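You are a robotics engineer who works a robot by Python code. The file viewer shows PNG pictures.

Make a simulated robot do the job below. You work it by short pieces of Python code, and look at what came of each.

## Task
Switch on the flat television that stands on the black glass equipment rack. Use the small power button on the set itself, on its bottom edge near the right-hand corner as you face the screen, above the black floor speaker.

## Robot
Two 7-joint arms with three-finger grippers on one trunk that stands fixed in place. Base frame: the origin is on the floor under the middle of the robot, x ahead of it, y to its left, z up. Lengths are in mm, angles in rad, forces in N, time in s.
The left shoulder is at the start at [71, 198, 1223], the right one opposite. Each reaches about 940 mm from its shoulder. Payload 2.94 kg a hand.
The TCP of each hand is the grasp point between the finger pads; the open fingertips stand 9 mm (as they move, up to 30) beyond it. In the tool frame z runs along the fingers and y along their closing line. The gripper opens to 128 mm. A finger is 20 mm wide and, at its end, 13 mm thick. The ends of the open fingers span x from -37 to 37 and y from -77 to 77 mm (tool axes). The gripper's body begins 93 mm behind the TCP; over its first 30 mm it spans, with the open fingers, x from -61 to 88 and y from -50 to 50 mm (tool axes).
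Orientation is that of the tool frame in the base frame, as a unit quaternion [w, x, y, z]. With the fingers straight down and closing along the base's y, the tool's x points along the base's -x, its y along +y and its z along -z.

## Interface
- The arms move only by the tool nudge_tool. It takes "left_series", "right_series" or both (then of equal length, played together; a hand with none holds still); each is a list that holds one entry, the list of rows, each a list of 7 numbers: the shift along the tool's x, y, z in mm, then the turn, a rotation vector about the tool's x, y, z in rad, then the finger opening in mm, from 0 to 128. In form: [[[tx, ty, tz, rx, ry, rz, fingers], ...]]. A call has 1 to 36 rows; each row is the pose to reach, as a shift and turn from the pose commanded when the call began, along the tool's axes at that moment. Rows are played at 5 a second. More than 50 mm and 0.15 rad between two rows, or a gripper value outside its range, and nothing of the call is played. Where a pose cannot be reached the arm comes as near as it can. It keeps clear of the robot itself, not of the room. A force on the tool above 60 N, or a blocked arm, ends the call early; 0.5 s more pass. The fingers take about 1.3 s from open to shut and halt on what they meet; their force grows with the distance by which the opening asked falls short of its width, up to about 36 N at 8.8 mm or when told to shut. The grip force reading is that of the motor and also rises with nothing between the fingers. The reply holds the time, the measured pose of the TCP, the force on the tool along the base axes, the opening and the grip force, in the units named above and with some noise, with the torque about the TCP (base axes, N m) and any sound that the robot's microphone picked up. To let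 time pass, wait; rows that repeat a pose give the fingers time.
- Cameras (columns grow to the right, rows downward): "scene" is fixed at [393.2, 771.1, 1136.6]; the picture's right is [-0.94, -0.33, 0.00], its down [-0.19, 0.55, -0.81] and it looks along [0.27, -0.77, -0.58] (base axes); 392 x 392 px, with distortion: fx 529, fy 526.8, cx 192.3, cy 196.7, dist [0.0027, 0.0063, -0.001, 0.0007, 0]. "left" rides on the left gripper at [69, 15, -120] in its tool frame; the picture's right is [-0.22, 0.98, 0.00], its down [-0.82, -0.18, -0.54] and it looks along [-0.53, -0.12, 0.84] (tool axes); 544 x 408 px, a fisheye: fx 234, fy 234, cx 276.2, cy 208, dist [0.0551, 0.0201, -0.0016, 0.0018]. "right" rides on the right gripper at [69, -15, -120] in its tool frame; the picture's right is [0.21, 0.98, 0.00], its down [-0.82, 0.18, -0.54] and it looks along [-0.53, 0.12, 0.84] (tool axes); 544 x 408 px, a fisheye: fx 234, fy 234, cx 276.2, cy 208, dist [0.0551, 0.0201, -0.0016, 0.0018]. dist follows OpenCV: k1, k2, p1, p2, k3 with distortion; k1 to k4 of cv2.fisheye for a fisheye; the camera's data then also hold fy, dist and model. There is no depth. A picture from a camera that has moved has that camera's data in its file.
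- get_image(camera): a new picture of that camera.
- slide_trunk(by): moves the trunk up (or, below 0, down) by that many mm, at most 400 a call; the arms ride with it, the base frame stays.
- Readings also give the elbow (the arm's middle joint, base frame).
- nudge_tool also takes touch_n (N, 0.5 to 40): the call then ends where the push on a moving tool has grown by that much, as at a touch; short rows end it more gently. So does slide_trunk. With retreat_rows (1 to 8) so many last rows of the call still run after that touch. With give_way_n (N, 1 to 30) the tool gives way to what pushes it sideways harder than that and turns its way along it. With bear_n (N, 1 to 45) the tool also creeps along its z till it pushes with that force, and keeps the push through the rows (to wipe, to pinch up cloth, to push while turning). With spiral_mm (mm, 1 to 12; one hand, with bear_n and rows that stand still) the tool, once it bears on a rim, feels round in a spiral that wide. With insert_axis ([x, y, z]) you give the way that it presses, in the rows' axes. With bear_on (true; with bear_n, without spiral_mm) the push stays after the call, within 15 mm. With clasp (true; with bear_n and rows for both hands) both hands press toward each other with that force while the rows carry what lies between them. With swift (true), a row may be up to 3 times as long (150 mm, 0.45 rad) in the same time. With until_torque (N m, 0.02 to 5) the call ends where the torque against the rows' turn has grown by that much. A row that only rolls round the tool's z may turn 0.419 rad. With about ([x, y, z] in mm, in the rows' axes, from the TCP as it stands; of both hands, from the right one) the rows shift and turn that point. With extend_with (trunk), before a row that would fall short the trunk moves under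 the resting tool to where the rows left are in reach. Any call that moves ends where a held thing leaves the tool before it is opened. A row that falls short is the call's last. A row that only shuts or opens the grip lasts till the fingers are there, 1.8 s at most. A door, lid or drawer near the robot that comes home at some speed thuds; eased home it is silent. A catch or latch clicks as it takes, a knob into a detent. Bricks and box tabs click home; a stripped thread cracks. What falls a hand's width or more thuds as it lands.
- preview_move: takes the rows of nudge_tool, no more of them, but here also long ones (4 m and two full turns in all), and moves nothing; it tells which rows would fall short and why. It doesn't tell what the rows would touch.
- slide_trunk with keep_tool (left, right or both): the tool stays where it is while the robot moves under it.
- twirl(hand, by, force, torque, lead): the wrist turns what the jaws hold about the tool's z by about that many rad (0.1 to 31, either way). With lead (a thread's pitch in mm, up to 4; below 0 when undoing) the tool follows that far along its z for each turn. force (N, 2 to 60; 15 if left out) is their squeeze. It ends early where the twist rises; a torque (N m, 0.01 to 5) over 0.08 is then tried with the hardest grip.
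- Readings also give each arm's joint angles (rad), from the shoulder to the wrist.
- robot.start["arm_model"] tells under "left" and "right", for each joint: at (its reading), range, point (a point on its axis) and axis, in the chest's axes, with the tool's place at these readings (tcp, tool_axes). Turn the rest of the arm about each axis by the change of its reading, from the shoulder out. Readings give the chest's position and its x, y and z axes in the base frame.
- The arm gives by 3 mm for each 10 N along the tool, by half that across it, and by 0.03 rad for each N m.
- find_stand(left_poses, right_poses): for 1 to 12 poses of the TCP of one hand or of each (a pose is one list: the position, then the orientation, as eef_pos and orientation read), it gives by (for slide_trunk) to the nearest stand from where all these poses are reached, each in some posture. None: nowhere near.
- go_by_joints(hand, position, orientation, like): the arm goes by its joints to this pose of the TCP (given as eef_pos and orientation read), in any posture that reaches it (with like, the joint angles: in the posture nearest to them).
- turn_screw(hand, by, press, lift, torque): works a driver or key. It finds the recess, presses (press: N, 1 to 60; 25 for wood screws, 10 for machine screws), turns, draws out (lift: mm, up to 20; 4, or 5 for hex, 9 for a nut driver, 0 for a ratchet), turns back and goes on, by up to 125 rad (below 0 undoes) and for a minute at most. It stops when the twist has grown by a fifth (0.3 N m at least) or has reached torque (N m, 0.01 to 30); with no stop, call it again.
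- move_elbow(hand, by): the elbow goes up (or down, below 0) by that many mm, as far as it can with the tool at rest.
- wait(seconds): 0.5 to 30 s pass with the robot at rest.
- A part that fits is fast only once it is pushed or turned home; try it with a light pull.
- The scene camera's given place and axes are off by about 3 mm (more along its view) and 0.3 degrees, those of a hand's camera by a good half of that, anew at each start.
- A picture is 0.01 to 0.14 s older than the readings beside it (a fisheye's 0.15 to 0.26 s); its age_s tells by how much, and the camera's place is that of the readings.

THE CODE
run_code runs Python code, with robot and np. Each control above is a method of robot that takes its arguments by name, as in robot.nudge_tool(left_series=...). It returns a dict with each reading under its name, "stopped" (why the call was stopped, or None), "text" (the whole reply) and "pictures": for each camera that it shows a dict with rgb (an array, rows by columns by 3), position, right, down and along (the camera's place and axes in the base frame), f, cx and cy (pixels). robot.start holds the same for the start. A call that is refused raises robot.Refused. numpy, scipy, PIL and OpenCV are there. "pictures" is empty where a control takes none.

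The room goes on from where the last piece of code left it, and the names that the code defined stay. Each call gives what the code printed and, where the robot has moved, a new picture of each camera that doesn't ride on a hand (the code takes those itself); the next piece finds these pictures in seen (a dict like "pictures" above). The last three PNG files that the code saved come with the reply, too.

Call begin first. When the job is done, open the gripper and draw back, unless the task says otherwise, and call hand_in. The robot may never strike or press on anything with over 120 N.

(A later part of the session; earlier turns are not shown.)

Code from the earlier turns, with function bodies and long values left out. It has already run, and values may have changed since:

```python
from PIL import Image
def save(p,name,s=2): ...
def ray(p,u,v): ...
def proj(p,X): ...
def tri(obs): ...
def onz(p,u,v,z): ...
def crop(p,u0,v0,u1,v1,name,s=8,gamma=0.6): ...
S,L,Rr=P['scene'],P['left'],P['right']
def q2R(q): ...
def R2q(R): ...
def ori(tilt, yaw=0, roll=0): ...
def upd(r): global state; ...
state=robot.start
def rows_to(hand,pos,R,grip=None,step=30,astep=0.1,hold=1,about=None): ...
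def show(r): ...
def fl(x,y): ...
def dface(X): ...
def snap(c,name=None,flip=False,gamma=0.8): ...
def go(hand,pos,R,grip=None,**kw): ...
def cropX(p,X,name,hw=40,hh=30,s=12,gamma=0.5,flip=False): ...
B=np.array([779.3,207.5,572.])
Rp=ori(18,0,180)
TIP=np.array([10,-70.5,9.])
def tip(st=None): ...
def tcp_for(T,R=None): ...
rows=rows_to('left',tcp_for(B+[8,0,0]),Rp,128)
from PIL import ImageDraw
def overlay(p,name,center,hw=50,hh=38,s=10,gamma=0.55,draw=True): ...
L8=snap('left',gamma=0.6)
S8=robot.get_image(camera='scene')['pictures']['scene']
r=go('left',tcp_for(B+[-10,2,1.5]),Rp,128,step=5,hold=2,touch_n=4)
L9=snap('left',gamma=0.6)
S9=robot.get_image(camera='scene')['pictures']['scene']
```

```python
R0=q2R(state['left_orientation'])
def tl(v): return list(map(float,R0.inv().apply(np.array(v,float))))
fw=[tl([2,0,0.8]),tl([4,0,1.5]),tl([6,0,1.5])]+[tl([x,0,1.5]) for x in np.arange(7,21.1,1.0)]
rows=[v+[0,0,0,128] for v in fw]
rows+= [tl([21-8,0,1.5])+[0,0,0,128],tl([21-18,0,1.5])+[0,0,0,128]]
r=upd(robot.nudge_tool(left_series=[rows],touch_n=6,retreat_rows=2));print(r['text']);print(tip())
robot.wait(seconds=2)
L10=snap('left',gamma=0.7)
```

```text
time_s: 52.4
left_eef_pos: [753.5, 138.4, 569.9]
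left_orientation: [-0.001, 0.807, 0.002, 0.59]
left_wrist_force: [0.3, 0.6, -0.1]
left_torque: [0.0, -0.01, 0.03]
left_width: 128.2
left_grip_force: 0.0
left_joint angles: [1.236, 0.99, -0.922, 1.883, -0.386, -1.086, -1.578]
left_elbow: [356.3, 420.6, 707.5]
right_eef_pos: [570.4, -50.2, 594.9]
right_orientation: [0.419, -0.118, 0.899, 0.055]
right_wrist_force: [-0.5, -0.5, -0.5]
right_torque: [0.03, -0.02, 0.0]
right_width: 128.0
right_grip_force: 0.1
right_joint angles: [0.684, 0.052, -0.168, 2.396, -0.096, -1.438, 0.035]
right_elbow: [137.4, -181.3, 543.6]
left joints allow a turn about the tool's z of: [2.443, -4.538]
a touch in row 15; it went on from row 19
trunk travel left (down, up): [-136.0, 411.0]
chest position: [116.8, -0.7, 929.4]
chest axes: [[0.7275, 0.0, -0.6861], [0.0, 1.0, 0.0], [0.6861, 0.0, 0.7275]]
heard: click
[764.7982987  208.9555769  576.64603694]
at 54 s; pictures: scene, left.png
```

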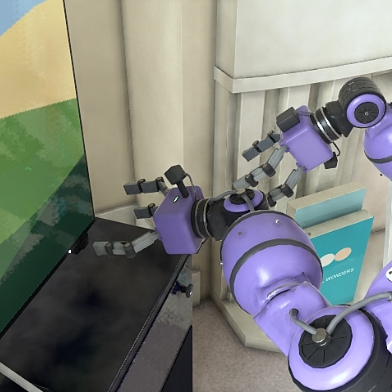

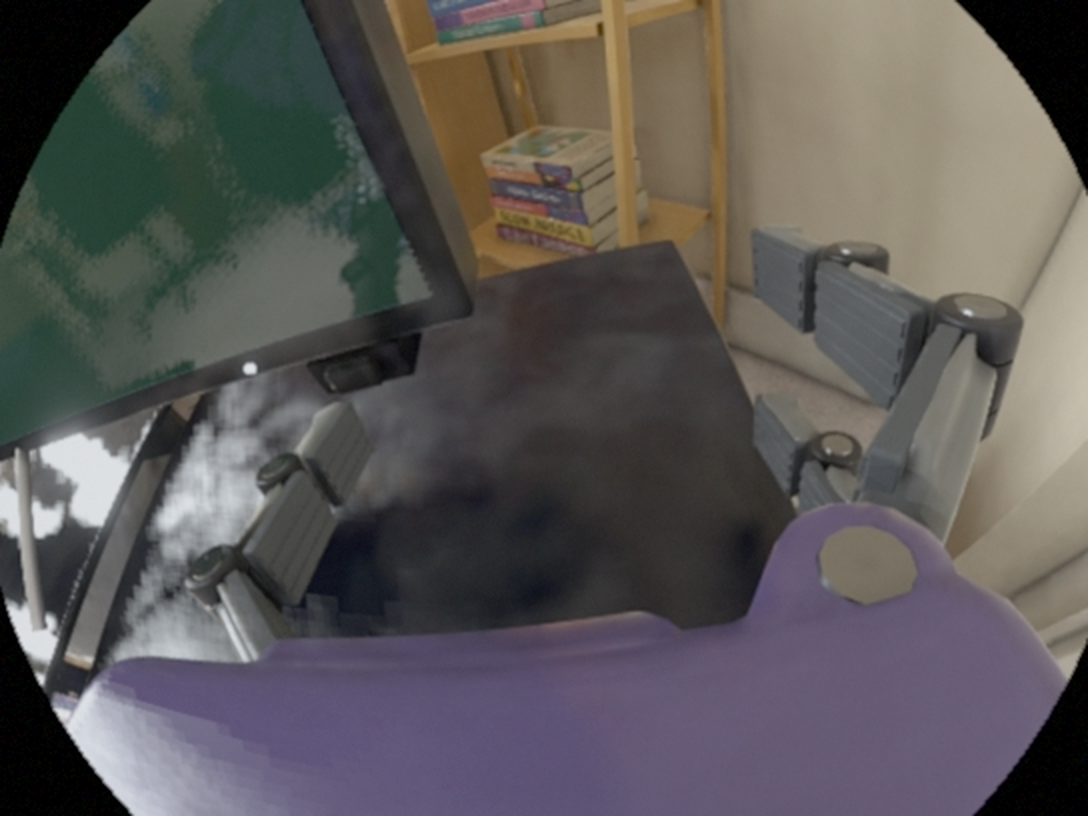

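```python
p=np.array(state['left_eef_pos'])
r=go('left',p+[-60,0,20],Rp,128,step=15);show(r)
r=go('left',[610,230,660],Rp,128,step=20)
if r: show(r)
r=upd(robot.wait(seconds=8));print(r['text'])
L11=snap('left',gamma=0.8);R11=snap('right',flip=True,gamma=0.8)
S11=robot.get_image(camera='scene')['pictures']['scene']
a=np.hstack([S['rgb'][150:392,0:200],S11['rgb'][150:392,0:200]])
Image.fromarray(((a/255.)**0.6*255).astype(np.uint8)).resize((1200,726),Image.BICUBIC).save('a.png')
```

```text
stopped: None
left [691.6, 139.4, 589.2] [0.002, 0.81, 0.0, 0.587] F [0.1, -0.1, -0.1] w 128.2 elb [330.8, 443.5, 714.3] q [1.148, 1.059, -0.909, 2.107, -0.396, -1.208, -1.597]
right [570.3, -50.2, 594.9] [0.419, -0.118, 0.899, 0.055] F [0.2, -0.9, -0.2] w 128.0 elb [137.4, -181.3, 543.6] q [0.682, 0.052, -0.168, 2.396, -0.096, -1.438, 0.035]
stopped: None
left [612.4, 227.9, 656.6] [0.0, 0.809, -0.001, 0.588] F [0.6, -0.2, -0.1] w 128.2 elb [269.0, 533.4, 826.5] q [0.937, 1.478, -0.784, 2.454, -0.354, -1.227, -1.424]
right [570.4, -50.2, 594.9] [0.419, -0.118, 0.899, 0.055] F [-0.6, 0.5, 0.2] w 128.0 elb [141.8, -182.2, 545.5] q [0.686, 0.052, -0.166, 2.4, -0.096, -1.442, 0.035]
time_s: 65.9
left_eef_pos: [612.6, 227.7, 656.6]
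left_orientation: [0.0, 0.81, -0.002, 0.587]
left_wrist_force: [0.9, -0.3, 0.5]
left_mean force: [-0.09, -0.06, 0.0]
left_torque: [0.01, 0.03, -0.01]
left_width: 128.2
left_grip_force: 0.0
left_joint angles: [0.939, 1.477, -0.785, 2.452, -0.354, -1.229, -1.428]
left_elbow: [269.0, 533.4, 826.5]
right_eef_pos: [570.3, -50.2, 595.0]
right_orientation: [0.419, -0.118, 0.899, 0.055]
right_wrist_force: [-0.2, -0.2, -0.5]
right_mean force: [-0.03, 0.09, -0.01]
right_torque: [0.0, -0.01, 0.04]
right_width: 128.0
right_grip_force: 0.0
right_joint angles: [0.686, 0.051, -0.168, 2.4, -0.096, -1.442, 0.035]
right_elbow: [141.8, -182.2, 545.5]
trunk travel left (down, up): [-136.0, 411.0]
chest position: [118.3, -1.4, 928.0]
chest axes: [[0.7268, 0.0, -0.6869], [0.0, 1.0, 0.0], [0.6869, 0.0, 0.7268]]
at 66 s; pictures: scene, left.png, right.png, a.png
```

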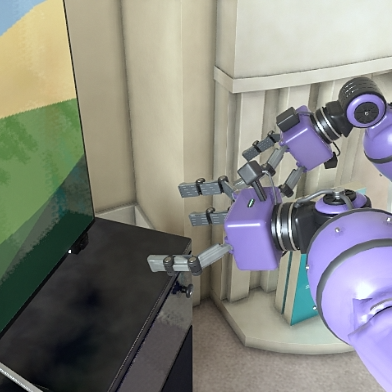

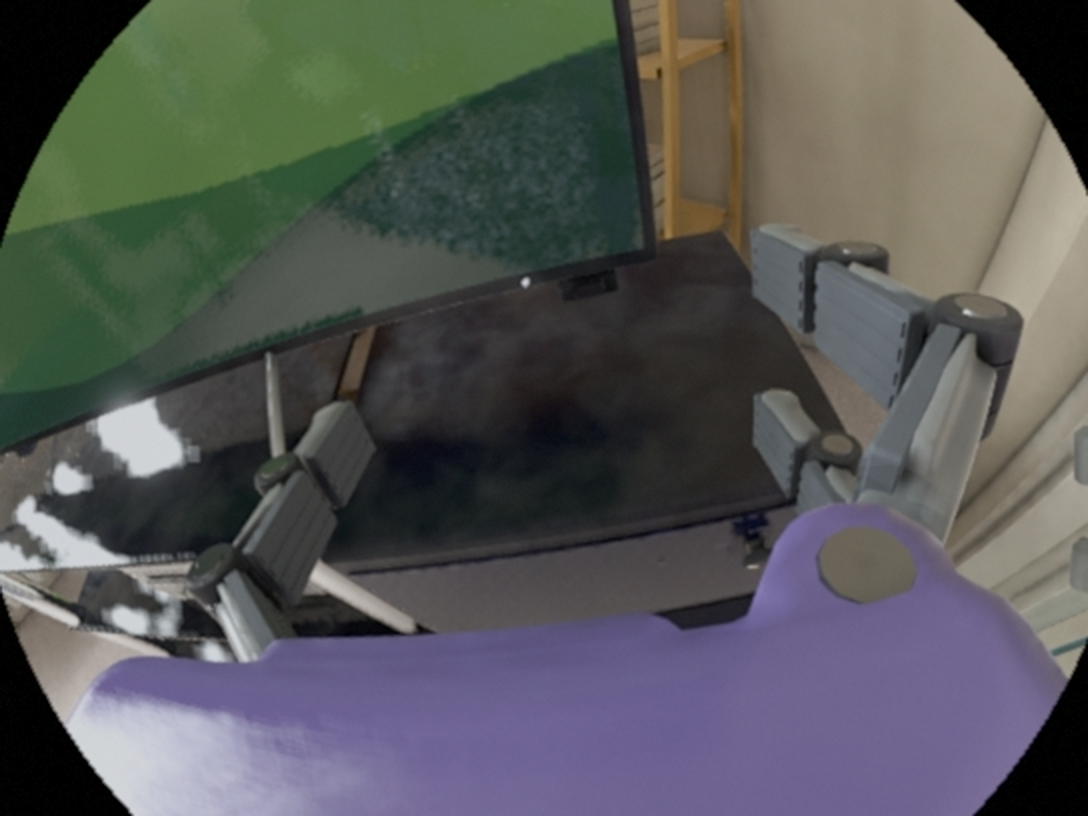

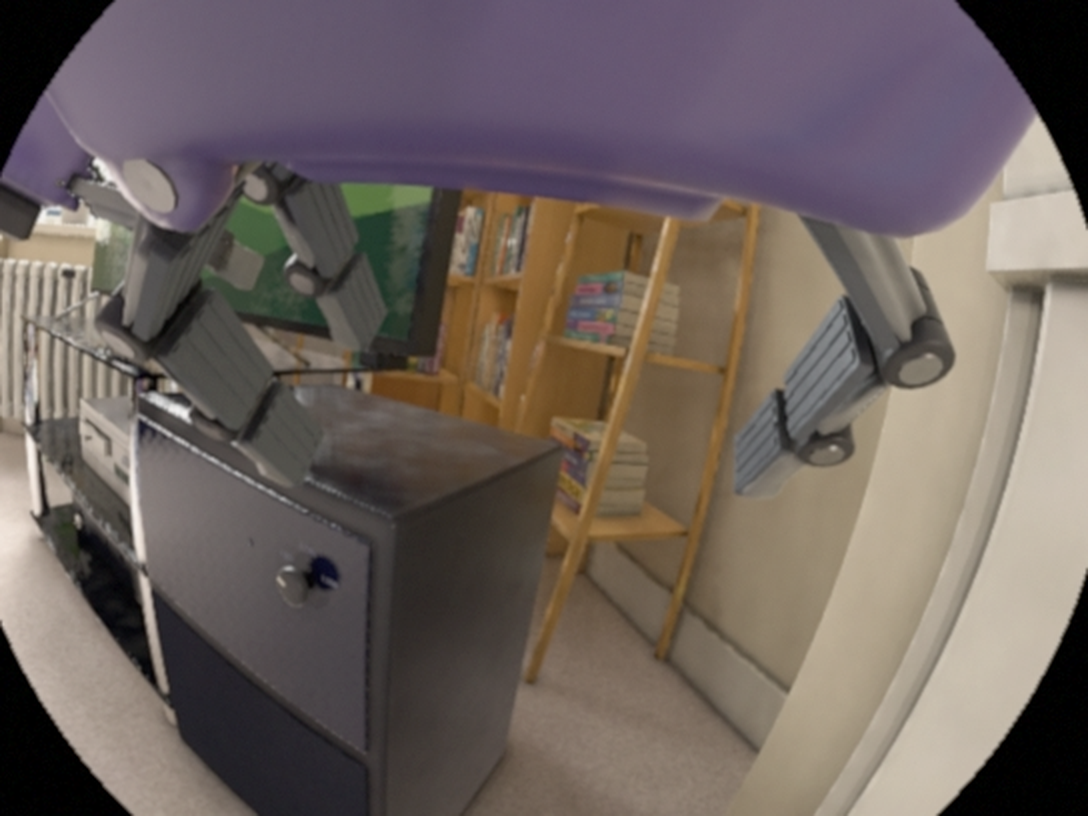

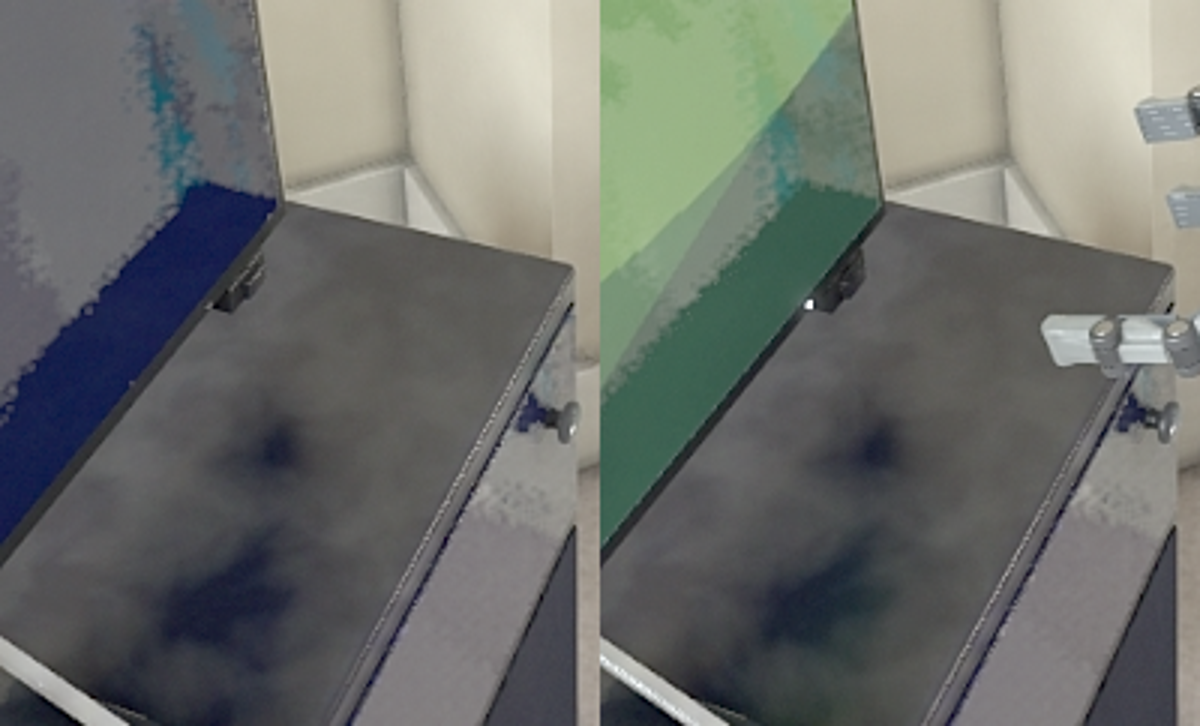

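Request:
hand_in()

```text
Handed in.
```

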